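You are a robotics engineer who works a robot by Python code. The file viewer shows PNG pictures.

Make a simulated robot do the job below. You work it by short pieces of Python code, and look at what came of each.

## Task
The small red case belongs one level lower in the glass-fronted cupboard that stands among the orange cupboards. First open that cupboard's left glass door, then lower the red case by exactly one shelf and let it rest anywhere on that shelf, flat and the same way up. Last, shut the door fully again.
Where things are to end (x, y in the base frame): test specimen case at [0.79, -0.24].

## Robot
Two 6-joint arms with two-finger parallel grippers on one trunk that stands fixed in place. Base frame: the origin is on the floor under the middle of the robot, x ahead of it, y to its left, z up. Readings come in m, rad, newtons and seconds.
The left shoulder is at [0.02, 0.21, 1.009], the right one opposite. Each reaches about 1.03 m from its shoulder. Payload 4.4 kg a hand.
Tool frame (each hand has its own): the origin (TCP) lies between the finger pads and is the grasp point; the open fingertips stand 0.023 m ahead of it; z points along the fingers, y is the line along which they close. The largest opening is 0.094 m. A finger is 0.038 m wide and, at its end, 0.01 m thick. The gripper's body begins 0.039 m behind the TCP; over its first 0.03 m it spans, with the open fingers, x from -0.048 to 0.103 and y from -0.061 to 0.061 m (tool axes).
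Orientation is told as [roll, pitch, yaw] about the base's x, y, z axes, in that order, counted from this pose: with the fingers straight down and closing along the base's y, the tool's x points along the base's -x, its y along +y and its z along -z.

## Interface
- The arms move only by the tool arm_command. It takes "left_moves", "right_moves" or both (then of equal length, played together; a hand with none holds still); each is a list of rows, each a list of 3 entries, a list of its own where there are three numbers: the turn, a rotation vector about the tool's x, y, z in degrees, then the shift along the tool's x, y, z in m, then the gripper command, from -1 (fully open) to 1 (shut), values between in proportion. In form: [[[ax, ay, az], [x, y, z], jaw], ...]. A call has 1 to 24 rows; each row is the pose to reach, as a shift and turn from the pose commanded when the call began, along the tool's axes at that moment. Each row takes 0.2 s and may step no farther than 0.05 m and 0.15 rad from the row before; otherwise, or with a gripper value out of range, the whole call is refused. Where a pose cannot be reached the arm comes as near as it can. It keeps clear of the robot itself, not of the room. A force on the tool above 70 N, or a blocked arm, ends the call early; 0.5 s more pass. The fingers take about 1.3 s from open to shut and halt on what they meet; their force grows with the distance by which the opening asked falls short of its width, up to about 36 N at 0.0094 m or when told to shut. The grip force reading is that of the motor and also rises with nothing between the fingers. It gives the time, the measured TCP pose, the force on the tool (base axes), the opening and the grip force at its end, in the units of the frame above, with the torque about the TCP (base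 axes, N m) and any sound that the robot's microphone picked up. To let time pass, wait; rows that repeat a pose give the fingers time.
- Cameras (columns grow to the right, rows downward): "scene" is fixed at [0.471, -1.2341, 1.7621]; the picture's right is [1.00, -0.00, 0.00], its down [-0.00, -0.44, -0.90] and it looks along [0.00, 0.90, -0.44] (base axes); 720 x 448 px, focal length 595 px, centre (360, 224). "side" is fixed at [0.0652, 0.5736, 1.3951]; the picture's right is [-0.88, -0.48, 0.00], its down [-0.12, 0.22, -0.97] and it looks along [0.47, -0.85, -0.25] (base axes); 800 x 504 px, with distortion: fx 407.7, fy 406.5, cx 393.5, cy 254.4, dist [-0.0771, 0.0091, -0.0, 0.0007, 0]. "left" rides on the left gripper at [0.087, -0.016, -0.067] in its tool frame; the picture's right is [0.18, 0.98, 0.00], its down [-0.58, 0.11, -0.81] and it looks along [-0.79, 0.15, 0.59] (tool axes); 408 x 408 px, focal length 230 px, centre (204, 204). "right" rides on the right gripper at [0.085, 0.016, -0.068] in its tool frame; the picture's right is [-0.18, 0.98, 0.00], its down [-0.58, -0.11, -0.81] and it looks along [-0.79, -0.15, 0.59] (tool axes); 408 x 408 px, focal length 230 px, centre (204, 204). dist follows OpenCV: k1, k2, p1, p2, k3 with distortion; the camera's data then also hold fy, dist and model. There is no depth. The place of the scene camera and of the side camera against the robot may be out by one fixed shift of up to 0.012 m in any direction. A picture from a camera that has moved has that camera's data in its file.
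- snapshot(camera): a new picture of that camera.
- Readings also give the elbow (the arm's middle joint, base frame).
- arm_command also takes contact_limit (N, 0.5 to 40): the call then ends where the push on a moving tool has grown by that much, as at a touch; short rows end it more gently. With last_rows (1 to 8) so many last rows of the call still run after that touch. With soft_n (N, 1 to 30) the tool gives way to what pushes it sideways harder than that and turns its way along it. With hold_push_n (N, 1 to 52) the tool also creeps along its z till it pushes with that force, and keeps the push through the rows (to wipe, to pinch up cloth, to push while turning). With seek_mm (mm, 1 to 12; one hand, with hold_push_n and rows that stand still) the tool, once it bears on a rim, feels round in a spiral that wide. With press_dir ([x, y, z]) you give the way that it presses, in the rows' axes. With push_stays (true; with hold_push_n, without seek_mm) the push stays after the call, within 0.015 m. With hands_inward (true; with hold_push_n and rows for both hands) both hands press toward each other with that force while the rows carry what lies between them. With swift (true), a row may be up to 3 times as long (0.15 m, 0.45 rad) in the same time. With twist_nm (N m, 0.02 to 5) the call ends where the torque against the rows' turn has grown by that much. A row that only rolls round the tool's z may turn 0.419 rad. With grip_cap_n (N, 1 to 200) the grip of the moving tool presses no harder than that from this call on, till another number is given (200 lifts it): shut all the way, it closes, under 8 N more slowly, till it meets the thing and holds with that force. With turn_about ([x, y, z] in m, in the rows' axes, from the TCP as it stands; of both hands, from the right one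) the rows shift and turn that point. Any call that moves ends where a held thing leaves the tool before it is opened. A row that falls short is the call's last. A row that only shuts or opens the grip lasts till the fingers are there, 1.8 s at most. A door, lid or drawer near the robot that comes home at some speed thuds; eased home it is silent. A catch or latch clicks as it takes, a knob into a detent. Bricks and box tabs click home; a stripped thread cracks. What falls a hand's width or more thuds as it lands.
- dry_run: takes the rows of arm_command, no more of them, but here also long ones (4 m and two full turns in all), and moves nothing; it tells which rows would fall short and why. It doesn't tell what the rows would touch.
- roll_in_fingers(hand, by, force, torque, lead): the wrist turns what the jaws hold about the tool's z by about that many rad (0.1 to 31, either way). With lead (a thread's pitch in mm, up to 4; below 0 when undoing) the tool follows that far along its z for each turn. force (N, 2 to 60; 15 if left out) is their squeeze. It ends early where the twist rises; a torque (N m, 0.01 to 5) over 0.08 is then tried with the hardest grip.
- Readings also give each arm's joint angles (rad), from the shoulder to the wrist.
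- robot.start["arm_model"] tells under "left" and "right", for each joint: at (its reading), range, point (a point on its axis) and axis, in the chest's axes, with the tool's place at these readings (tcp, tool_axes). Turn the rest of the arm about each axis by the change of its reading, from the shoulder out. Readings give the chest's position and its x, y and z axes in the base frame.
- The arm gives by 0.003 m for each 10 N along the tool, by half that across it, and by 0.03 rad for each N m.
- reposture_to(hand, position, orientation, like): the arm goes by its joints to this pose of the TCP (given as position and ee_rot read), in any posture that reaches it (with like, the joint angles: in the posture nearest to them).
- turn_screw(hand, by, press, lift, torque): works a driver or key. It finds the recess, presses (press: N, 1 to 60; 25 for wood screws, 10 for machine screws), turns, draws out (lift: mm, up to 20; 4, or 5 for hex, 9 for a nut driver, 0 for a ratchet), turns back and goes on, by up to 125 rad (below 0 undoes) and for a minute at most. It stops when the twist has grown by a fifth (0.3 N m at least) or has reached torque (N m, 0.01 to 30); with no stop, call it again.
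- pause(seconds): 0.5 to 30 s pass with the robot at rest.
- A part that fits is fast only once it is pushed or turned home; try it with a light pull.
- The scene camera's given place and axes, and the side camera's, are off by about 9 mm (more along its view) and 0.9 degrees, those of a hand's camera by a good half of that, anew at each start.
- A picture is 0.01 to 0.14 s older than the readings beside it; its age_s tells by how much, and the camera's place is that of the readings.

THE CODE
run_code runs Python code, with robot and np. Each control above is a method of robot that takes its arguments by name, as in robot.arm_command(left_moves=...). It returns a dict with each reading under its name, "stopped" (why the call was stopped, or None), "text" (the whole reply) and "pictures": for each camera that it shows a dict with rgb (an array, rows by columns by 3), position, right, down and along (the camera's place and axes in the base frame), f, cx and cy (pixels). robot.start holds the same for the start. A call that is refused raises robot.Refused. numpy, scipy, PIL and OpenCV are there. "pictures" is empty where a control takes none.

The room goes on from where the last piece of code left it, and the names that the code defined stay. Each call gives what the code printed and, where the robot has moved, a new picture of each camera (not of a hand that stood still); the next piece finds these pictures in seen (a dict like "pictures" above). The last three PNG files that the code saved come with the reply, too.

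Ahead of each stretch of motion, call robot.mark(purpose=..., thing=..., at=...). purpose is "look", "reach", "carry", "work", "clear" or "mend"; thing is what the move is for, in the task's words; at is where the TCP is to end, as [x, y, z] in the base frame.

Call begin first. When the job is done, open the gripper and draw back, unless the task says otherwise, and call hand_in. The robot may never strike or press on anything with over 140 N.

Request:
begin()

```text
The code runs in /workdir/runs/start0.
time: 0.0
left_position: [0.3646, 0.0394, 1.4757]
left_ee_rot: [-0.002, 0.0, -0.217]
left_ft_force: [0.0, -0.1, -0.1]
left_wrist_torque: [0.04, 0.0, 0.02]
left_opening: 0.0941
left_grip_force: 0.1
left_joint angles: [-0.97, 0.236, 0.0, 1.21, -0.211, 1.979, 0.696]
left_elbow: [0.1045, 0.2477, 1.4706]
right_position: [0.3825, -0.2342, 1.4757]
right_ee_rot: [0.001, -0.002, -0.218]
right_ft_force: [-0.5, -0.3, 0.1]
right_wrist_torque: [0.0, -0.01, 0.01]
right_opening: 0.094
right_grip_force: 0.0
right_joint angles: [-0.663, 0.045, 0.0, 1.288, -0.304, 2.011, 0.778]
right_elbow: [0.0675, -0.3333, 1.4605]
chest position: [-0.0002, -0.0002, 1.0081]
chest axes: [[1.0, 0.0, 0.0], [0.0, 1.0, 0.0], [0.0, 0.0, 1.0]]
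at 0 s; pictures: scene, right, left, side
```

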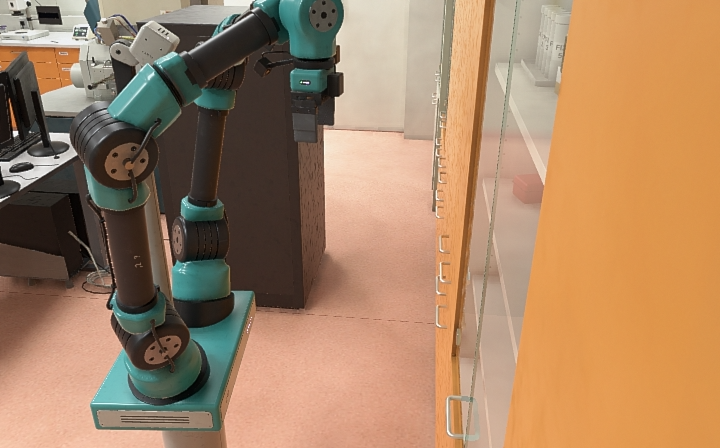

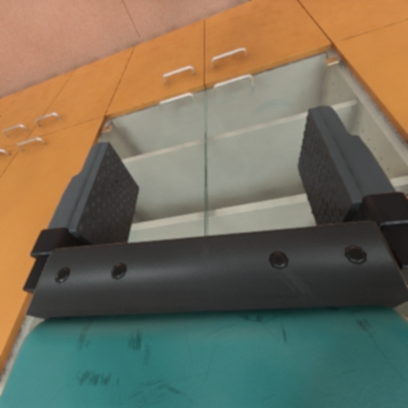

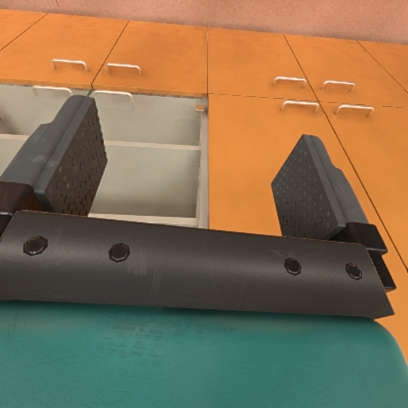

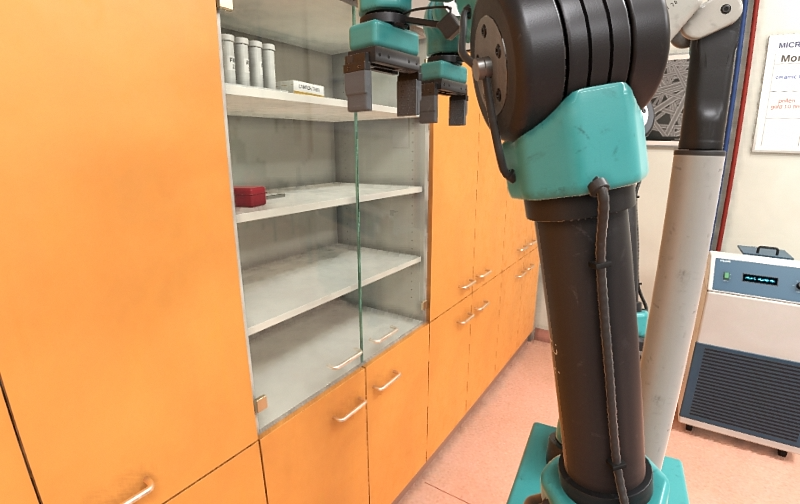

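```python
import json, cv2
from PIL import Image
S=robot.start
print(S.keys())
print(json.dumps(S['arm_model'],default=lambda o:o.tolist() if hasattr(o,'tolist') else str(o)))
P0=S['pictures']
for k,v in P0.items():
    print(k,{a:b for a,b in v.items() if a!='rgb'})
def crop(p,box,s,name):
    im=Image.fromarray(np.asarray(p['rgb']).astype(np.uint8)).crop(box)
    im=im.resize((int(im.width*s),int(im.height*s)),Image.BICUBIC); im.save(name)
crop(P0['side'],(200,0,480,250),4,'a.png')
crop(P0['side'],(200,230,480,480),4,'b.png')
crop(P0['scene'],(400,0,640,448),2.5,'c.png')
```

```text
dict_keys(['stopped', 'text', 'time', 'left_position', 'left_ee_rot', 'left_ft_force', 'left_wrist_torque', 'left_opening', 'left_grip_force', 'left_joint angles', 'left_elbow', 'right_position', 'right_ee_rot', 'right_ft_force', 'right_wrist_torque', 'right_opening', 'right_grip_force', 'right_joint angles', 'right_elbow', 'chest position', 'chest axes', 'pictures', 'arm_model'])
{"left": {"at": [-0.96988, 0.23632, 0.0, 1.20951, -0.21118, 1.97885, 0.69569], "range": [[-2.25147, 2.25147], [-1.46608, 2.05949], [0.0, 0.0], [0.03491, 2.56563], [-2.86234, 2.86234], [-2.00713, 2.00713], [-3.00197, 3.00197]], "point": [[0.02, 0.1484, -0.1677], [0.02, 0.2096, 0.0], [0.0386, 0.2309, 0.1374], [0.1044, 0.2465, 0.4603], [0.1681, 0.1784, 0.5442], [0.3653, 0.0387, 0.6442], [0.3652, 0.0386, 0.5742]], "axis": [[0.0, 0.3429, 0.9394], [0.8248, 0.5312, -0.1939], [0.0, 0.0, 0.0], [0.8248, 0.5312, -0.1939], [-0.5611, 0.726, -0.3977], [0.7917, 0.6109, -0.0016], [0.0007, 0.0016, 1.0]], "slides": [false, false, false, false, false, false, false], "tcp": [0.3652, 0.0384, 0.4672], "tool_axes": [[-0.9764, 0.2162, 0.0004], [0.2162, 0.9763, -0.0018], [-0.0007, -0.0016, -1.0]]}, "right": {"at": [-0.6627, 0.04468, 0.0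, 1.28735, -0.30404, 2.00992, 0.77754], "range": [[-2.25147, 2.25147], [-1.46608, 2.05949], [0.0, 0.0], [0.03491, 2.56563], [-2.86234, 2.86234], [-2.00713, 2.00713], [-3.00197, 3.00197]], "point": [[0.02, -0.1484, -0.1677], [0.02, -0.2096, 0.0], [0.0249, -0.254, 0.133], [0.0688, -0.3334, 0.4501], [0.1519, -0.2957, 0.5362], [0.3824, -0.2345, 0.6437], [0.3825, -0.2345, 0.5737]], "axis": [[0.0, 0.3429, -0.9394], [-0.6153, 0.7405, 0.2703], [0.0, 0.0, 0.0], [-0.6153, 0.7405, 0.2703], [0.766, 0.4805, 0.427], [-0.5313, 0.8472, -0.0004], [0.002, 0.0007, -1.0]], "slides": [false, false, false, false, false, false, false], "tcp": [0.3827, -0.2344, 0.4667], "tool_axes": [[-0.9765, 0.2158, -0.0018], [0.2158, 0.9764, 0.0011], [0.002, 0.0007, -1.0]]}}
scene {'position': array([ 0.471 , -1.2341,  1.7621]), 'right': array([ 1.    , -0.0035,  0.    ]), 'down': array([-0.0016, -0.4446, -0.8957]), 'along': array([ 0.0031,  0.8957, -0.4446]), 'f': 594.9, 'cx': 360.0, 'cy': 224.0, 'age_s': 0.094}
right {'position': array([ 0.3022, -0.1995,  1.5443]), 'right': array([0.3917, 0.9201, 0.002 ]), 'down': array([ 0.5414, -0.2323,  0.808 ]), 'along': array([ 0.744 , -0.3154, -0.5891]), 'f': 230.0, 'cx': 204.0, 'cy': 204.0, 'age_s': 0.041}
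left {'position': array([0.2775, 0.0404, 1.5423]), 'right': array([3.200e-02, 9.995e-01, 1.000e-04]), 'down': array([ 0.5925, -0.0191,  0.8054]), 'along': array([ 0.8049, -0.0257, -0.5928]), 'f': 230.0, 'cx': 204.0, 'cy': 204.0, 'age_s': 0.039}
side {'position': array([0.0652, 0.5736, 1.3951]), 'right': array([-0.877 , -0.4804,  0.    ]), 'down': array([-0.1204,  0.2198, -0.9681]), 'along': array([ 0.4651, -0.849 , -0.2506]), 'f': 407.7, 'cx': 393.5, 'cy': 254.4, 'fy': 406.5, 'dist': array([-0.0771,  0.0091, -0.    ,  0.0007,  0.    ]), 'model': 'radial', 'age_s': 0.07}
at 0 s; pictures: a.png, b.png, c.png
```

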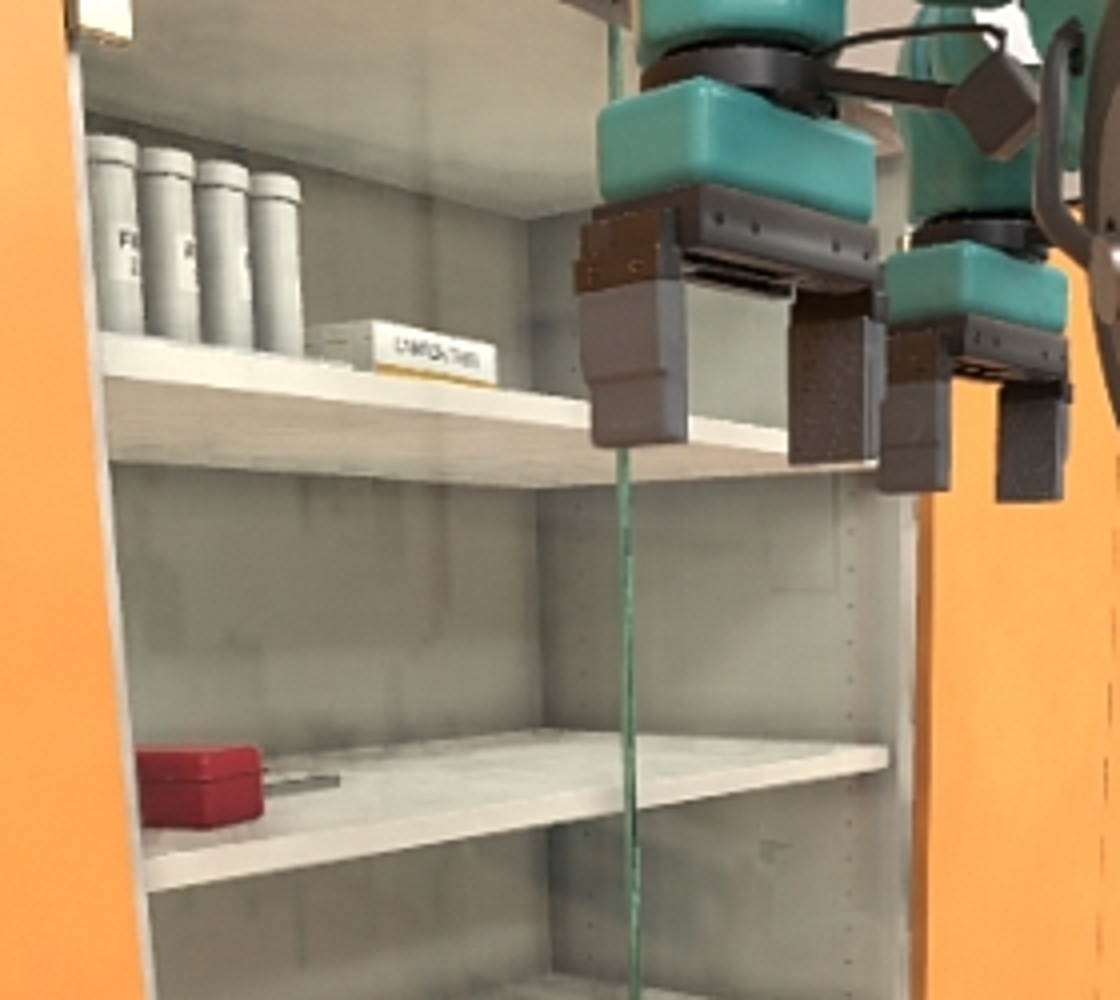

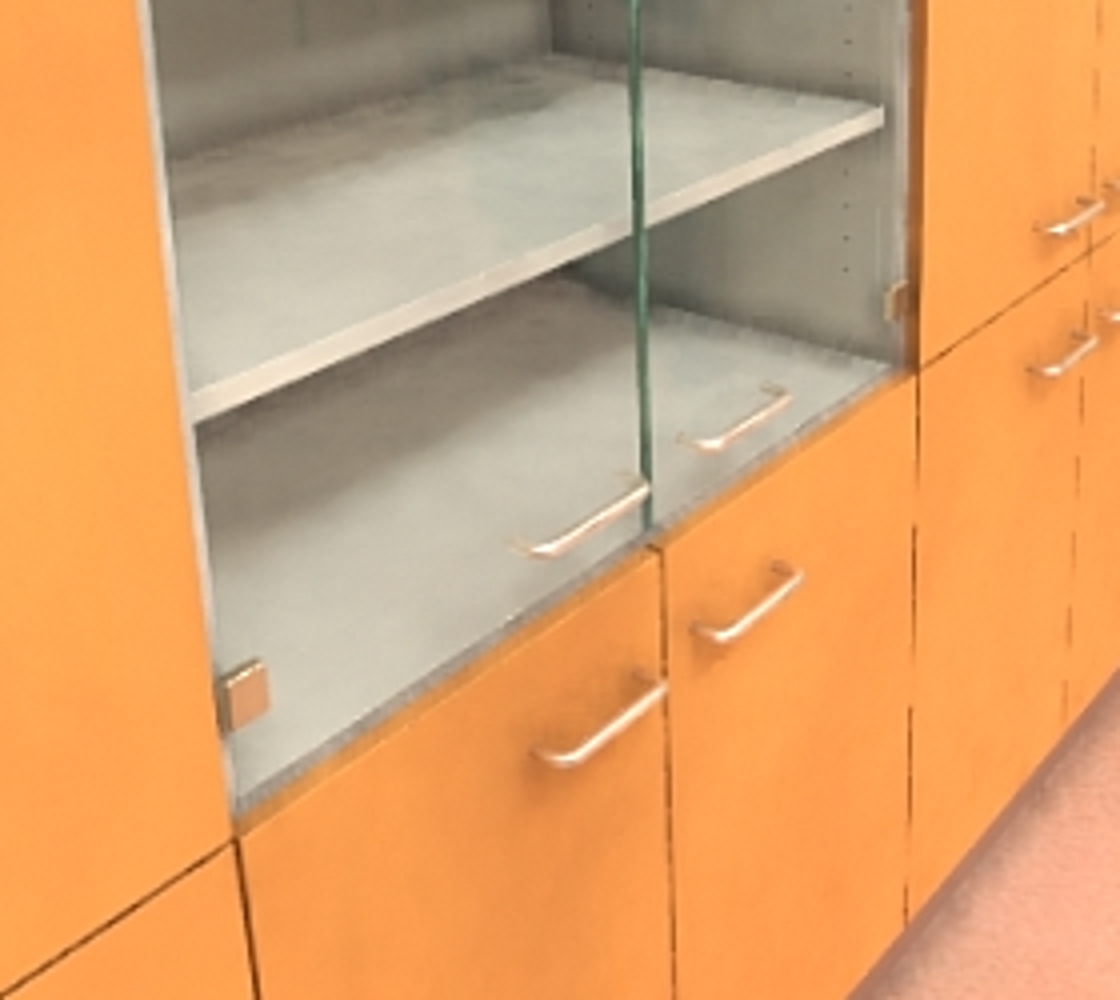

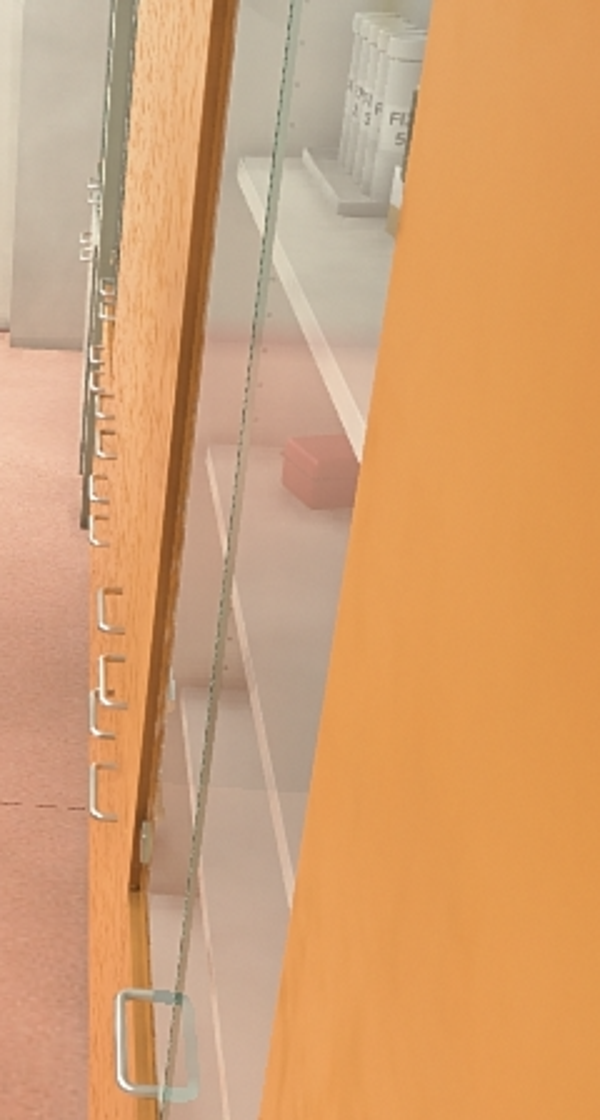

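```python
crop(P0['left'],(0,20,230,240),5,'a.png')
crop(P0['right'],(90,20,370,250),4,'b.png')
crop(P0['scene'],(420,300,520,448),7,'c.png')
```

```text
at 0 s; pictures: a.png, b.png, c.png
```

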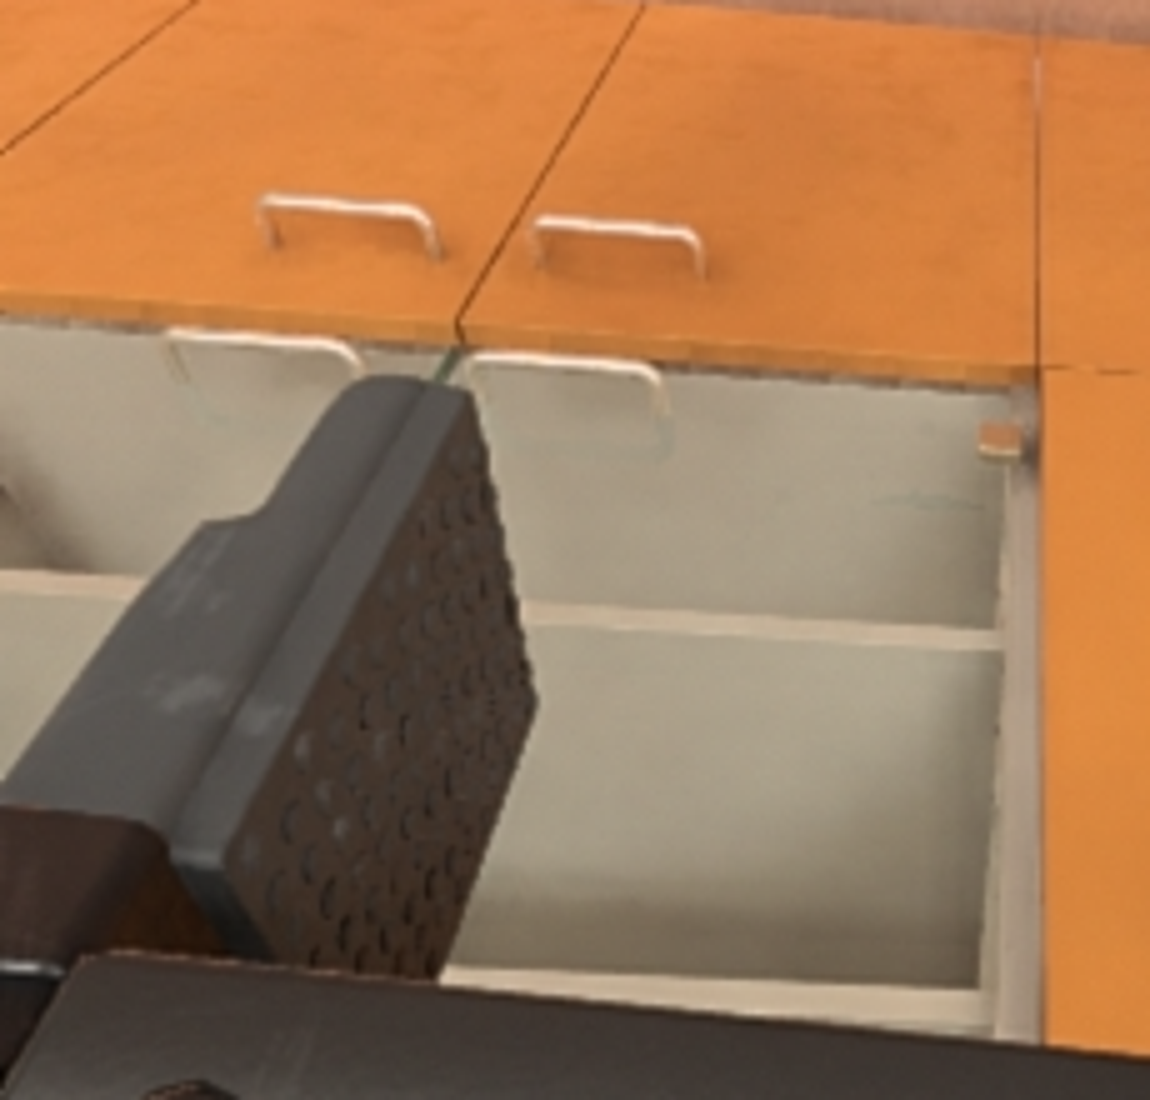

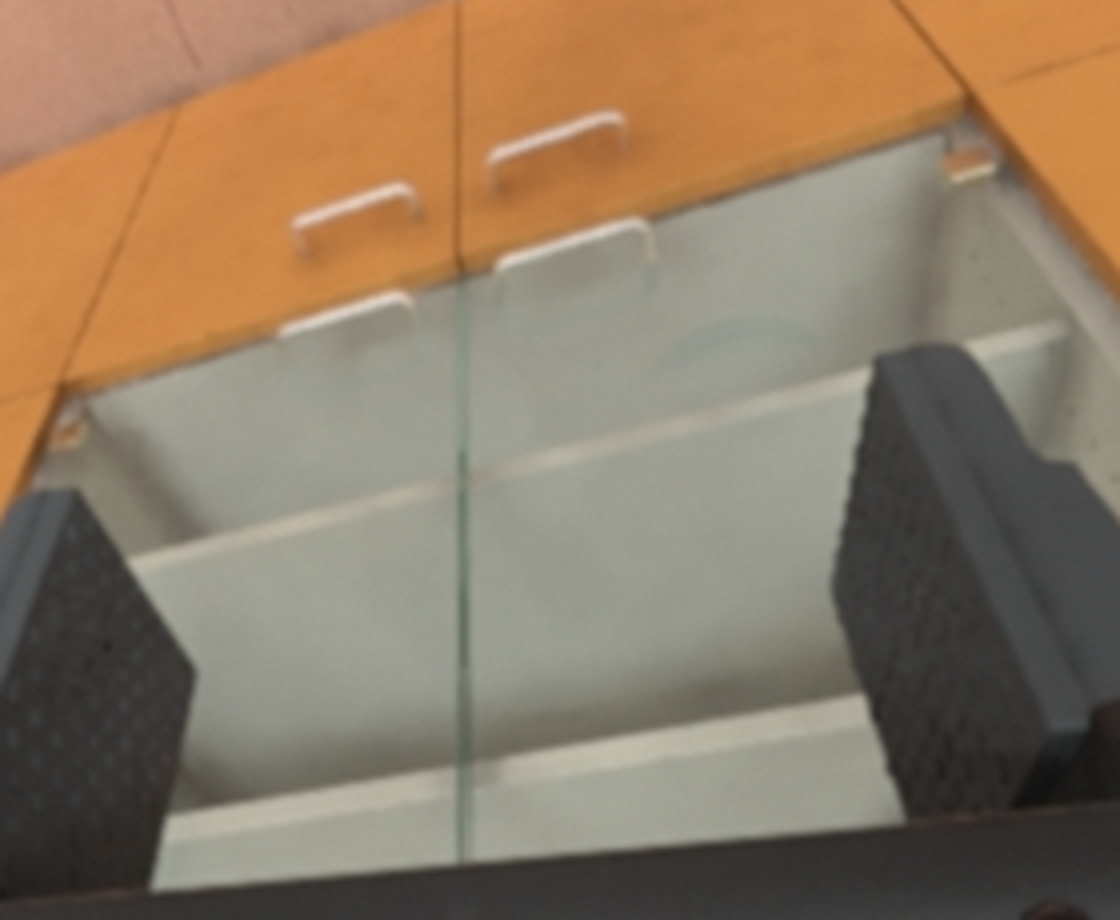

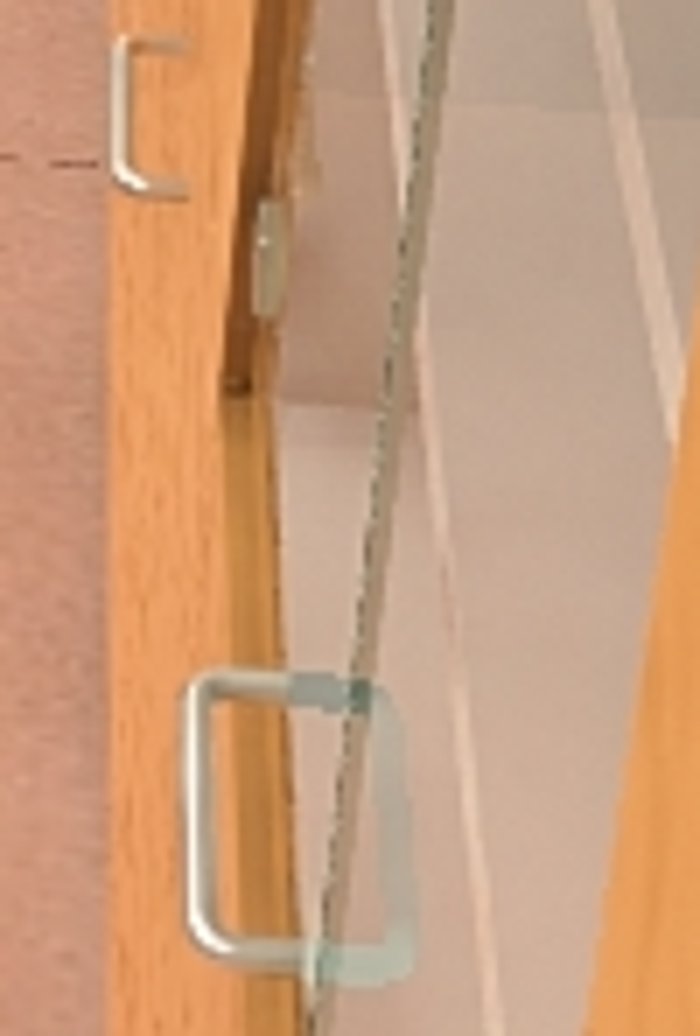

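```python
from scipy.spatial.transform import Rotation as Rot
from scipy.optimize import least_squares
def camR(p): return np.array([p['right'],p['down'],p['along']],float)
def proj(p,X,d=None):
    R=camR(p); c=np.array(p['position'],float)
    if d is not None:
        c=c+R.T@d[:3]; R=Rot.from_rotvec(d[3:]).as_matrix()@R
    q=(np.atleast_2d(X)-c)@R.T
    x=q[:,0]/q[:,2]; y=q[:,1]/q[:,2]
    if 'dist' in p:
        k1,k2,p1,p2,k3=p['dist']; r2=x*x+y*y; k=1+k1*r2+k2*r2**2+k3*r2**3
        x,y=x*k+2*p1*x*y+p2*(r2+2*x*x), y*k+p1*(r2+2*y*y)+2*p2*x*y
    o=np.c_[p['f']*x+p['cx'],p.get('fy',p['f'])*y+p['cy']]
    return o[0] if np.ndim(X)==1 else o
def ray(p,uv,d=None):
    R=camR(p); c=np.array(p['position'],float)
    if d is not None:
        c=c+R.T@d[:3]; R=Rot.from_rotvec(d[3:]).as_matrix()@R
    K=np.array([[p['f'],0,p['cx']],[0,p.get('fy',p['f']),p['cy']],[0,0,1.]])
    xy=cv2.undistortPoints(np.array([[uv]],float),K,np.array(p.get('dist',np.zeros(5)),float))[0,0]
    v=R.T@np.r_[xy,1]; return c,v/np.linalg.norm(v)
def tri(rs):
    A=np.zeros((3,3));b=np.zeros(3)
    for c,v in rs:
        M=np.eye(3)-np.outer(v,v);A+=M;b+=M@c
    X=np.linalg.solve(A,b)
    return X,[round(float(np.linalg.norm(np.cross(X-c,v))),4) for c,v in rs]
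def hit(r,ax,val):
    c,v=r; return c+v*(val-c[ax])/v[ax]
np.set_printoptions(precision=4,suppress=True,linewidth=160)
obs={'A':{'side':(259,439.5),'left':(207.8,93.6),'right':(332,43.75),'scene':(451.7,356.7)},
'B':{'side':(365.25,367.25),'left':(91.8,84),'right':(205,84.5)},
'C':{'side':(429.5,323),'right':(105.5,116.25)},
'HL':{'side':(335.75,368.5),'left':(130.4,94),'right':(250.75,75.5),'scene':(448.6,397.9)},
'HR':{'side':(361.5,351.75),'left':(94.8,91.6),'right':(215.5,86.25),'scene':(449.3,435)},
'LHL':{'side':(341,420.5),'left':(139,67),'right':(244.75,48.75)},
'LHR':{'side':(366,401.5),'left':(107.8,64),'right':(213,59)},
'RHL':{'side':(376.5,341.5),'left':(70,89),'right':(191.25,94)},
'RHR':{'side':(397,328.5),'left':(34,86.6),'right':(160.5,103.5)},
'LRL':{'side':(380.5,389.5),'left':(84.5,62),'right':(191.5,67)},
'LRR':{'side':(400,373.5),'left':(53,59.8),'right':(164,76.3)},
'hinge':{'side':(262,404),'left':(199.8,107.8),'right':(332,60.5),'scene':(457,337)},
}
for k,o in obs.items(): print(k,*tri([ray(P0[c],uv) for c,uv in o.items()]))
cams=['side','scene','left','right']
names=list(obs)
def res(x):
    D={c:x[6*i:6*i+6] for i,c in enumerate(cams)}
    X={n:x[24+3*i:27+3*i] for i,n in enumerate(names)}
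    r=[]
    for n in names:
        for c,uv in obs[n].items(): r+=list((proj(P0[c],X[n],D[c])-uv)/0.6)
    for c in cams:
        s=1 if c in('side','scene') else .55
        r+=list(D[c][:3]/((0.007 if s==1 else 0.003)))+list(D[c][3:]/(0.009*s))
    r+=[(X['A'][2]-X['B'][2])/.001,(X['C'][2]-X['B'][2])/.001,(X['HL'][2]-X['RHR'][2])/.001]
    return np.array(r)
x0=np.r_[np.zeros(24),np.concatenate([tri([ray(P0[c],uv) for c,uv in obs[n].items()])[0] for n in names])]
s=least_squares(res,x0);print(s.cost)
D={c:s.x[6*i:6*i+6] for i,c in enumerate(cams)};print(D)
for i,n in enumerate(names):print(n,s.x[24+3*i:27+3*i])
```

```text
A [0.7135 0.0403 0.7397] [0.0092, 0.008, 0.011, 0.0105]
B [ 0.6594 -0.3475  0.759 ] [0.0066, 0.0101, 0.0038]
C [ 0.6289 -0.7438  0.756 ] [0.0023, 0.0023]
HL [ 0.6672 -0.2066  0.8182] [0.0072, 0.0105, 0.0081, 0.0076]
HR [ 0.6548 -0.3168  0.8198] [0.0082, 0.0106, 0.0085, 0.0067]
LHL [ 0.6442 -0.1967  0.6741] [0.0068, 0.0085, 0.0017]
LHR [ 0.6313 -0.3043  0.6745] [0.0067, 0.0083, 0.0019]
RHL [ 0.6381 -0.3847  0.8328] [0.0094, 0.0108, 0.002]
RHR [ 0.6252 -0.4896  0.8363] [0.0087, 0.0105, 0.0024]
LRL [ 0.626  -0.3838  0.6716] [0.0088, 0.0108, 0.0024]
LRR [ 0.6129 -0.4871  0.6776] [0.0081, 0.0101, 0.0028]
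hinge [0.7177 0.0151 0.8219] [0.0074, 0.0082, 0.0115, 0.0098]
10.803053199708716
{'side': array([ 0.0026, -0.0027, -0.0035,  0.0029, -0.0067, -0.0025]), 'scene': array([-0.0034, -0.0024,  0.0015, -0.0091,  0.01  ,  0.0012]), 'left': array([ 0.0013,  0.0016,  0.0006,  0.0035, -0.0029,  0.0066]), 'right': array([-0.0018, -0.0011,  0.0015, -0.0013,  0.0056, -0.0018])}
A [0.701  0.04   0.7553]
B [ 0.6601 -0.3531  0.7552]
C [ 0.6202 -0.7478  0.7551]
HL [ 0.6562 -0.2031  0.8315]
HR [ 0.6443 -0.3122  0.8319]
LHL [ 0.6448 -0.201   0.6704]
LHR [ 0.6317 -0.3093  0.6706]
RHL [ 0.6378 -0.3896  0.8305]
RHR [ 0.6259 -0.4965  0.8317]
LRL [ 0.6264 -0.3895  0.6671]
LRR [ 0.6134 -0.4936  0.6727]
hinge [0.7052 0.0156 0.836 ]
at 0 s; pictures: none, as the robot has not moved
```

```python
def avg(cam,n=6):
    ps=[robot.snapshot(camera=cam)['pictures'][cam] for _ in range(n)]
    p=dict(ps[-1]); p['rgb']=np.mean([np.asarray(q['rgb'],float) for q in ps],0); return p
Ps=avg('side');Pc=avg('scene')
crop(Ps,(225,170,305,230),14,'a.png')
im=Pc['rgb'][160:220,470:560]; im=np.clip((im-im.mean((0,1)))*2.2+128,0,255).astype(np.uint8)
Image.fromarray(im).resize((90*12,60*12),Image.BICUBIC).save('b.png')
crop(Ps,(330,0,530,140),6,'c.png')
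```

```text
at 0 s; pictures: a.png, b.png, c.png
```

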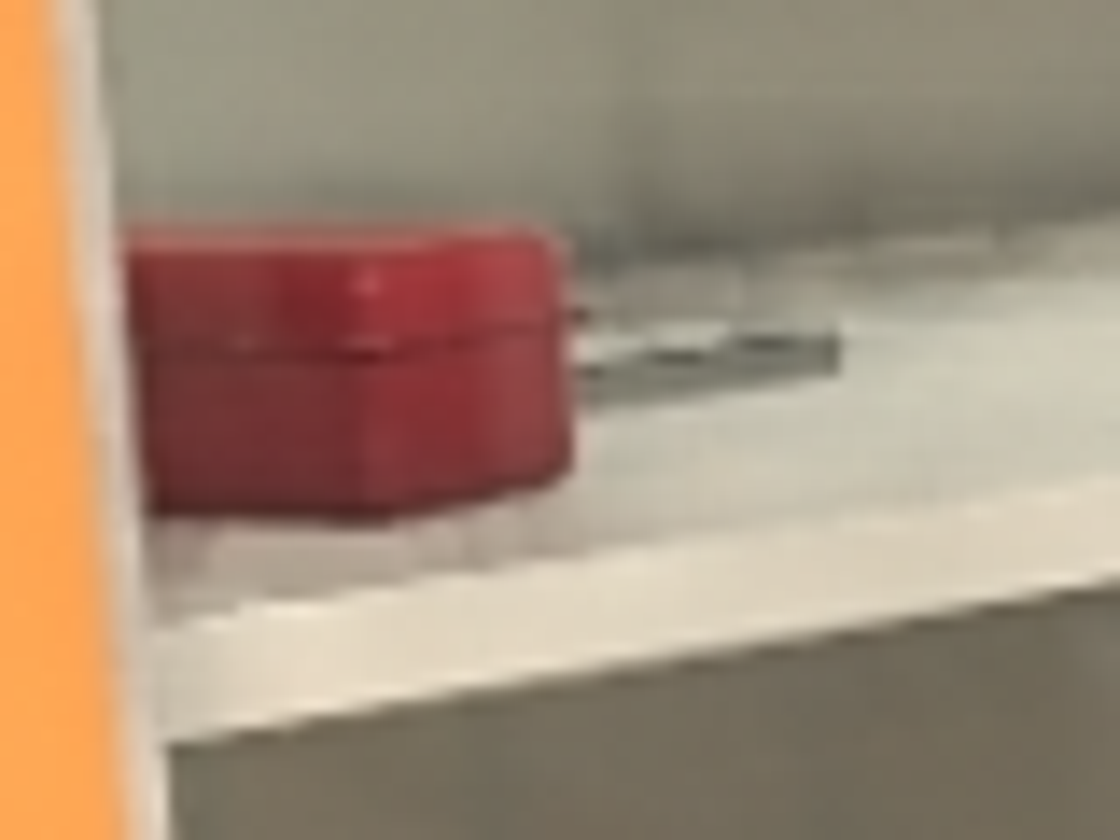

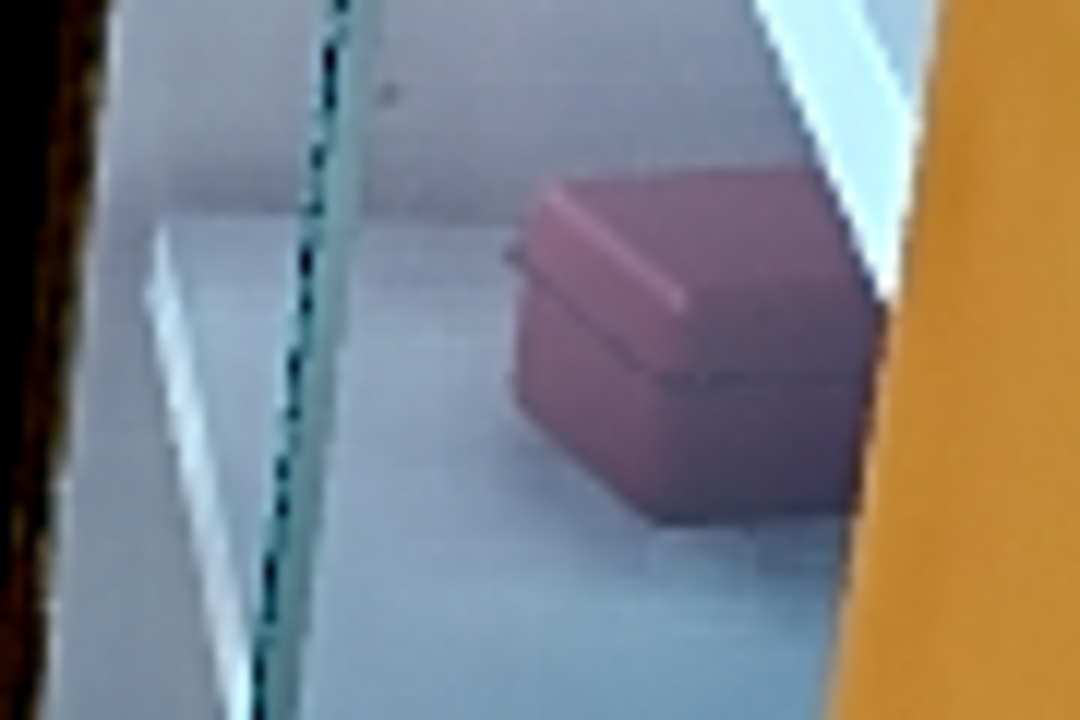

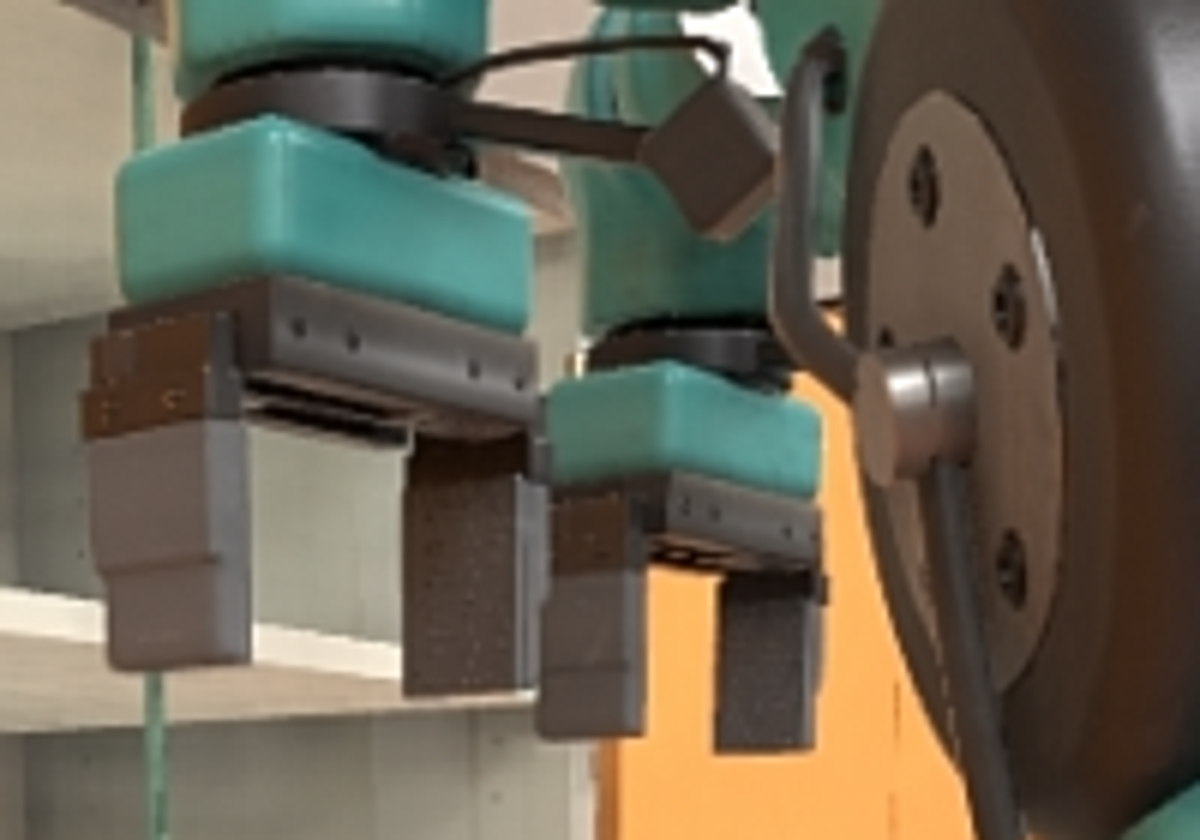

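```python
def R_(c,uv): return ray(P0[c],uv,D[c])
sa=lambda x,y:(225+x/14,170+y/14); sb=lambda x,y:(470+x/12,160+y/12)
A=np.array([0.701,0.040,0]); th=np.arctan2(0.701-0.6202,0.04+0.7478); print(np.degrees(th))
n_=np.array([np.cos(th),-np.sin(th),0]); u_=np.array([np.sin(th),np.cos(th),0]); ez=np.array([0,0,1.])
def toC(X): X=np.asarray(X); return np.stack([(X-A)@n_,(X-A)@u_,X[...,2]],-1)
def frC(q): q=np.asarray(q); return A+q[...,0:1]*n_+q[...,1:2]*u_+q[...,2:3]*ez
def hitC(r,ax,val):
    c,v=r; cc=toC(c); vv=toC(c+v)-cc; return cc+vv*(val-cc[ax])/vv[ax]
for nm,a,b in [('FLb',(365,525),(510,400)),('FRb',(575,470),(660,528)),('FLt',(360,255),(535,180)),('FRt',(562,230),(685,295)),('FLm',(365,355),(520,265)),('FRm',(570,315),(675,382))]:
    X,e=tri([R_('side',sa(*a)),R_('scene',sb(*b))]); print(nm,X,toC(X),e)
# shelves: left end (scene), right end (side)
for nm,uv in [('up',(495.2,63.2)),('case',sb(160,220)),('low',(472.4,275.2))]: print(nm,hitC(R_('scene',uv),1,-0.018))
for nm,uv in [('case',(422,186.25)),('case_under',(422,191.5)),('low',(420.5,256.5)),('lowunder',(420.5,261.5)),('back case',(336,182)),('back low',(338,243.5)),('back up under',(334,122))]: print(nm,hitC(R_('side',uv),1,-0.792+0.018))
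for nm,uv in [('low',(200,130)),('case',(196,204.6))]: print(nm,tri([R_('left',uv),R_('scene',(472.4,275.2) if nm=='low' else sb(160,220))]))
print('low left end',toC(tri([R_('left',(200,130)),R_('scene',(472.4,275.2)),R_('right',(90+1066/4,20+335/4))])[0]))
for i,n in enumerate(names):print(n,toC(s.x[24+3*i:27+3*i]))
print('handle feet',hitC(R_('scene',(420+292/7,300+686/7)),2,0.8315),hitC(R_('scene',(420+308/7,300+957/7)),2,0.8315))
print('hinge top',hitC(R_('side',(227,8)),0,0.01))
print('door edge',hitC(R_('side',(200+648/4,230+520/4)),0,0.016),hitC(R_('side',(200+622/4,460/4)),0,0.016))
```

```text
5.856013585428955
FLb [ 0.7795 -0.0744  1.272 ] [ 0.0898 -0.1058  1.272 ] [0.002, 0.002]
FRb [ 0.7914 -0.1328  1.2732] [ 0.1076 -0.1627  1.2732] [0.002, 0.002]
FLt [ 0.7787 -0.0777  1.315 ] [ 0.0893 -0.1091  1.315 ] [0.0015, 0.0015]
FRt [ 0.7905 -0.1328  1.3148] [ 0.1067 -0.1627  1.3148] [0.0026, 0.0026]
FLm [ 0.7782 -0.0765  1.2989] [ 0.0887 -0.1081  1.2989] [0.0013, 0.0013]
FRm [ 0.7906 -0.1334  1.2999] [ 0.1068 -0.1634  1.2999] [0.0022, 0.0022]
up [ 0.0391 -0.018   1.5257]
case [ 0.0368 -0.018   1.2713]
low [ 0.0323 -0.018   1.0184]
case [ 0.0314 -0.774   1.2697]
case_under [ 0.0311 -0.774   1.2514]
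low [ 0.033  -0.774   1.0152]
lowunder [ 0.0326 -0.774   0.9963]
back case [ 0.4316 -0.774   1.2672]
back low [ 0.432  -0.774   1.0119]
back up under [ 0.4325 -0.774   1.5011]
low (array([0.7103, 0.0226, 0.9968]), [0.0285, 0.0285])
case (array([0.7217, 0.0156, 1.2511]), [0.0247, 0.0247])
low left end [ 0.0172 -0.0195  1.0054]
A [ 0.     -0.      0.7553]
B [-0.0006 -0.3952  0.7552]
C [ 0.     -0.7919  0.7551]
HL [-0.0198 -0.2464  0.8315]
HR [-0.0204 -0.3561  0.8319]
LHL [-0.0313 -0.2455  0.6704]
LHR [-0.0333 -0.3545  0.6706]
RHL [-0.019  -0.4338  0.8305]
RHR [-0.02   -0.5414  0.8317]
LRL [-0.0304 -0.4349  0.6671]
LRR [-0.0327 -0.5397  0.6727]
hinge [ 0.0066 -0.0238  0.836 ]
handle feet [ 0.0097 -0.2427  0.8315] [ 0.0093 -0.3577  0.8315]
hinge top [ 0.01   -0.026   1.6538]
door edge [ 0.016  -0.4023  0.7719] [ 0.016  -0.3978  1.4847]
at 0 s; pictures: none, as the robot has not moved
```

```python
print('flat thing',hitC(R_('side',sa(840,375)),2,1.27),hitC(R_('side',sa(580,410)),2,1.27))
AM=S['arm_model']; CH=np.array(S['chest position'])
def fk(h,q,pts=False):
    m=AM[h]; R=np.eye(3); t=np.zeros(3); P=[];AX=[]
    for i in range(7):
        p=np.array(m['point'][i]); a=np.array(m['axis'][i],float)
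        P.append(R@p+t+CH);AX.append(R@a)
        if np.linalg.norm(a)<.5: continue
        Ri=Rot.from_rotvec(a/np.linalg.norm(a)*(q[i]-m['at'][i])).as_matrix()
        t=t+R@(p-Ri@p); R=R@Ri
    pos=R@np.array(m['tcp'])+t+CH; Rt=R@np.array(m['tool_axes']).T
    return (pos,Rt,np.array(P),np.array(AX)) if pts else (pos,Rt)
R00=np.diag([-1.,1,-1])
def rpy2R(r): return Rot.from_euler('xyz',r).as_matrix()@R00
def R2rpy(R): return Rot.from_matrix(R@R00.T).as_euler('xyz')
idx=[0,1,3,4,5,6]
def ik(h,p,R,q0,lim=True):
    rg=np.array(AM[h]['range'])[idx]
    def f(x):
        q=np.zeros(7);q[idx]=x;pp,RR=fk(h,q)
        return np.r_[pp-p,0.3*Rot.from_matrix(RR@R.T).as_rotvec()]
    x0=np.array(q0)[idx]
    s=least_squares(f,np.clip(x0,rg[:,0]+1e-4,rg[:,1]-1e-4),bounds=(rg[:,0],rg[:,1]),max_nfev=60) if lim else least_squares(f,x0,method='lm')
    q=np.zeros(7);q[idx]=s.x;return q,np.linalg.norm(s.fun)
def allik(h,p,R,n=30):
    rg=np.array(AM[h]['range']);out=[];rs=np.random.RandomState(0)
    for _ in range(n):
        q,e=ik(h,p,R,rs.uniform(rg[:,0],rg[:,1]))
        if e<1e-3 and not any(np.abs(q-o).max()<.05 for o in out): out.append(q)
    return out
def Rz(a): return Rot.from_rotvec([0,0,a]).as_matrix()
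def mk(z,x):
    z=np.array(z,float);z/=np.linalg.norm(z);x=np.array(x,float);x-=z*(x@z);x/=np.linalg.norm(x);return np.c_[x,np.cross(z,x),z]
def Rcase(yaw,pit):
    y,p=np.radians([yaw,pit]);return mk([np.cos(y)*np.cos(p),np.sin(y)*np.cos(p),-np.sin(p)],ez)
print(fk('left',S['left_joint angles']),rpy2R(S['left_ee_rot']))
Hg=frC(np.array([0.012,-0.012,0.8315])); Hd=frC(np.array([-0.022,-0.301,0.8315]))
for sg in(1,-1):
  for ang in (0,45,85):
    Q=Rz(-np.radians(ang)); p=Hg+Q@(Hd-Hg); R=Q@mk(n_,sg*u_)
    print('door',sg,ang,p)
    for q in allik('left',p,R,16): print('   ',q,fk('left',q,1)[2][3])
for nm,p,R in [('grasp',[0.815,-0.098,1.306],Rcase(11.6,35)),('pre',[0.66,-0.13,1.33],Rcase(11.6,35)),('prelow',[0.6,-0.25,1.08],Rcase(5,35)),('place',[0.775,-0.24,1.052],Rcase(5,35))]:
    print(nm)
    for q in allik('right',np.array(p),R,20): print('   ',q,fk('right',q,1)[2][3])
```

```text
flat thing [ 0.1871 -0.2928  1.27  ] [ 0.1858 -0.2279  1.27  ]
(array([0.3648, 0.0383, 1.4753]), array([[-0.9764,  0.2161, -0.001 ],
       [ 0.2161,  0.9763, -0.0014],
       [ 0.0007, -0.0017, -1.    ]])) [[-0.9765  0.2153 -0.0004]
 [ 0.2153  0.9765 -0.002 ]
 [ 0.     -0.002  -1.    ]]
door 1 0 [ 0.6484 -0.2572  0.8315]
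    [-0.7664  1.4095  0.      1.4239  0.7008 -1.2966 -2.1161] [ 0.357  -0.0837  1.152 ]
    [-0.5643  1.3936  0.      1.6535 -2.6701  1.4514  1.1797] [ 0.4148 -0.0111  1.1334]
door 1 45 [ 0.4661 -0.1292  0.8315]
    [-0.5567  1.2094  0.      2.3655 -0.2924 -1.7168 -1.9231] [0.4035 0.0286 1.2093]
    [-0.2065  1.2209  0.      2.1921  2.5174  1.5202  1.1812] [0.4635 0.1638 1.1544]
door 1 85 [0.4233 0.0652 0.8315]
    [ 0.2474  0.9668  0.      2.4445 -1.7287 -1.1642 -1.8493] [0.4156 0.3828 1.1916]
    [0.1832 1.0036 0.     2.0642 1.3459 1.2364 1.6529] [0.4293 0.355  1.1857]
door -1 0 [ 0.6484 -0.2572  0.8315]
    [-0.7666  1.4097  0.      1.4235  0.7012 -1.2964  1.0252] [ 0.357  -0.0838  1.152 ]
    [-0.5646  1.3937  0.      1.6531 -2.6697  1.4512 -1.962 ] [ 0.4148 -0.0112  1.1334]
door -1 45 [ 0.4661 -0.1292  0.8315]
    [-0.2068  1.2211  0.      2.1923  2.5178  1.5205 -1.9605] [0.4635 0.1637 1.1544]
    [-0.5572  1.2096  0.      2.3655 -0.2919 -1.717   1.2186] [0.4034 0.0284 1.2093]
door -1 85 [0.4233 0.0652 0.8315]
    [ 0.1833  1.0036  0.      2.0646  1.346   1.2362 -1.4891] [0.4293 0.355  1.1856]
    [ 0.2475  0.9668  0.      2.4449 -1.7285 -1.1641  1.2918] [0.4156 0.3828 1.1916]
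grasp
    [-0.3943  0.6196  0.      1.2106 -0.7279  0.5487 -2.6452] [ 0.3013 -0.2221  1.3835]
    [-0.2214  0.6441  0.      0.975   2.7699 -0.6409  0.037 ] [ 0.3257 -0.2649  1.3598]
pre
    [-0.4414  0.2473  0.      1.7526 -0.9956  0.4709 -2.3211] [ 0.1593 -0.2999  1.4471]
    [-0.2523  0.2711  0.      1.4807  2.6476 -0.5331  0.1878] [ 0.1793 -0.3219  1.435 ]
prelow
    [-0.0876  0.2775  0.      1.9959  1.1563 -0.2208  1.7081] [ 0.1867 -0.3464  1.425 ]
place
    [ 0.0949  0.5979  0.      1.7392 -2.8401  0.1749 -0.6881] [ 0.3156 -0.3609  1.3398]
    [ 0.0456  0.6125  0.      1.5018  2.1273 -0.1088  0.6486] [ 0.3219 -0.3459  1.3406]
at 0 s; pictures: none, as the robot has not moved
```

```python
crop(Pc,(60,0,380,230),3.5,'a.png')
def Rdoor(ang,tilt=0,yaw=0):
    t=np.radians(tilt)
    return Rz(-np.radians(ang)+np.radians(yaw))@mk(n_*np.cos(t)-ez*np.sin(t),-u_)
for tilt in(0,12):
    q=np.array([-0.7666,1.4097,0,1.4235,0.7012,-1.2964,1.0252]);print('tilt',tilt)
    R=Rdoor(0,tilt);print('pre',*ik('left',Hd-0.09*R[:,2],R,q))
    for ang in range(0,91,10):
        p=Hg+Rz(-np.radians(ang))@(Hd-Hg); q,e=ik('left',p,Rdoor(ang,tilt),q); print(ang,q,round(e,4))
for pit in(35,42):
  for yw in(-15,-6,20,30):
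    print('pit',pit,'yaw',yw)
    q=np.array([-0.3943,0.6196,0,1.2106,-0.7279,0.5487,-2.6452])
    W=[([0.815,-0.098,1.306],11.6),([0.64,-0.16,1.33],11.6),([0.61,-0.22,1.2],yw),([0.62,-0.24,1.09],yw),([0.775,-0.24,1.052],yw)]
    for (p0,y0),(p1,y1) in zip(W,W[1:]):
        for t in np.linspace(0,1,8)[1:]:
            q,e=ik('right',np.array(p0)*(1-t)+np.array(p1)*t,Rcase(y0*(1-t)+y1*t,pit),q)
        print('  ',q,round(e,4))
```

```text
tilt 0
pre [-0.8698  1.3722  0.      1.6466  0.7805 -1.4482  1.1361] 6.799378165710999e-12
0 [-0.7666  1.4097  0.      1.4235  0.7012 -1.2964  1.0252] 0.0
10 [-0.7778  1.3489  0.      1.6722  0.5258 -1.3725  1.1724] 0.0
20 [-0.7657  1.3021  0.      1.899   0.3359 -1.4769  1.2732] 0.0
30 [-0.7198  1.2651  0.      2.1049  0.1208 -1.5953  1.311 ] 0.0
40 [-0.6264  1.2301  0.      2.2867 -0.1394 -1.6938  1.2693] 0.0
50 [-0.4717  1.1851  0.      2.4332 -0.4577 -1.7107  1.1557] 0.0
60 [-0.2625  1.1226  0.      2.5231 -0.8067 -1.5951  1.0466] 0.0
70 [-0.0379  1.051   0.      2.5432 -1.1568 -1.3928  1.0434] 0.0
80 [ 0.1635  0.9887  0.      2.4946 -1.5302 -1.2139  1.18  ] 0.0
90 [ 0.3166  0.9527  0.      2.379  -1.9249 -1.1503  1.4183] 0.0
tilt 12
pre [-0.8735  1.2674  0.      1.6638  0.9003 -1.2041  1.0438] 2.9347267563194467e-12
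0 [-0.766   1.3461  0.      1.4253  0.8441 -1.0777  0.9311] 0.0
10 [-0.7832  1.281   0.      1.6754  0.6355 -1.1284  1.1049] 0.0
20 [-0.7776  1.229   0.      1.9058  0.4204 -1.216   1.2333] 0.0
30 [-0.7394  1.1865  0.      2.1148  0.1962 -1.3247  1.2976] 0.0
40 [-0.6566  1.1473  0.      2.2974 -0.0507 -1.4224  1.2854] 0.0
50 [-0.5181  1.1012  0.      2.4438 -0.3353 -1.4569  1.2035] 0.0
60 [-0.3265  1.0396  0.      2.5382 -0.6555 -1.3794  1.1057] 0.0
70 [-0.1084  0.9686  0.      2.5656 -1.0064 -1.2066  1.0847] 0.0008
80 [ 0.1005  0.9058  0.      2.53   -1.4075 -1.0342  1.1975] 0.0
90 [ 0.2726  0.8723  0.      2.4202 -1.8675 -0.9625  1.4417] 0.0
pit 35 yaw -15
   [-0.4111  0.1834  0.      1.8101 -0.9668  0.4515 -2.3673] 0.0
   [-0.235   0.1893  0.      2.1689 -1.8302  0.6297 -1.2639] 0.0
   [-0.0477  0.3171  0.      2.255  -2.3145  0.6292 -0.8488] 0.0
   [-0.0243  0.619   0.      1.8315 -2.2049  0.5411 -1.0028] 0.0
pit 35 yaw -6
   [-0.4111  0.1834  0.      1.8101 -0.9668  0.4515 -2.3673] 0.0
   [-0.1774  0.1642  0.      2.1758 -1.9331  0.4616 -1.3031] 0.0
   [ 0.021   0.2981  0.      2.2344 -2.5433  0.4797 -0.7912] 0.0
   [ 0.0272  0.6031  0.      1.8184 -2.4069  0.3899 -0.947 ] 0.0
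pit 35 yaw 20
   [-0.4111  0.1834  0.      1.8101 -0.9668  0.4515 -2.3673] 0.0
   [-0.0725  0.138   0.      2.1378 -1.7486 -0.0076 -1.8321] 0.0065
   [-0.0654  0.2751  0.      2.1464 -0.5797 -0.1393 -3.002 ] 0.025
   [-0.0485  0.5946  0.      1.7383 -0.5939 -0.0761 -3.002 ] 0.0056
pit 35 yaw 30
   [-0.4111  0.1834  0.      1.8101 -0.9668  0.4515 -2.3673] 0.0
   [-0.2151  0.1508  0.      2.0828 -0.5852  0.0496 -3.002 ] 0.0244
   [-0.0224  0.2793  0.      2.1923 -0.8967 -0.2222 -2.8362] 0.0
   [ 0.0548  0.5947  0.      1.7876 -1.4009 -0.232  -2.3789] 0.0
pit 42 yaw -15
   [-0.4391  0.2149  0.      1.7021 -0.7383  0.6181 -2.5757] 0.0
   [-0.2781  0.1972  0.      2.1131 -1.5264  0.6335 -1.5155] 0.0
   [-0.0844  0.31    0.      2.2279 -2.0455  0.5556 -1.0691] 0.0
   [-0.0596  0.6179  0.      1.8009 -1.8852  0.4955 -1.2767] 0.0
pit 42 yaw -6
   [-0.4391  0.2149  0.      1.7021 -0.7383  0.6181 -2.5757] 0.0
   [-0.2411  0.1743  0.      2.1244 -1.5286  0.4899 -1.6467] 0.0
   [-0.0237  0.2916  0.      2.2218 -2.2114  0.4103 -1.0722] 0.0
   [-0.0184  0.6015  0.      1.8058 -1.991   0.3534 -1.3138] 0.0
pit 42 yaw 20
   [-0.4391  0.2149  0.      1.7021 -0.7383  0.6181 -2.5757] 0.0
   [-0.234   0.16    0.      2.0273 -0.678   0.2461 -2.7989] 0.0
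   [ 0.0863  0.2757  0.      2.1178 -2.4014 -0.0343 -1.2932] 0.0221
   [ 0.0131  0.5883  0.      1.7819 -1.4776 -0.0186 -2.1625] 0.0
pit 42 yaw 30
   [-0.4391  0.2149  0.      1.7021 -0.7383  0.6181 -2.5757] 0.0
   [-0.2462  0.1618  0.      2.0327 -0.5649  0.2174 -3.002 ] 0.03
   [ 0.0215  0.2762  0.      2.183  -1.4166 -0.1355 -2.3534] 0.0
   [ 0.1183  0.6062  0.      1.6995 -2.1994 -0.2432 -1.6302] 0.0
at 0 s; pictures: a.png
```

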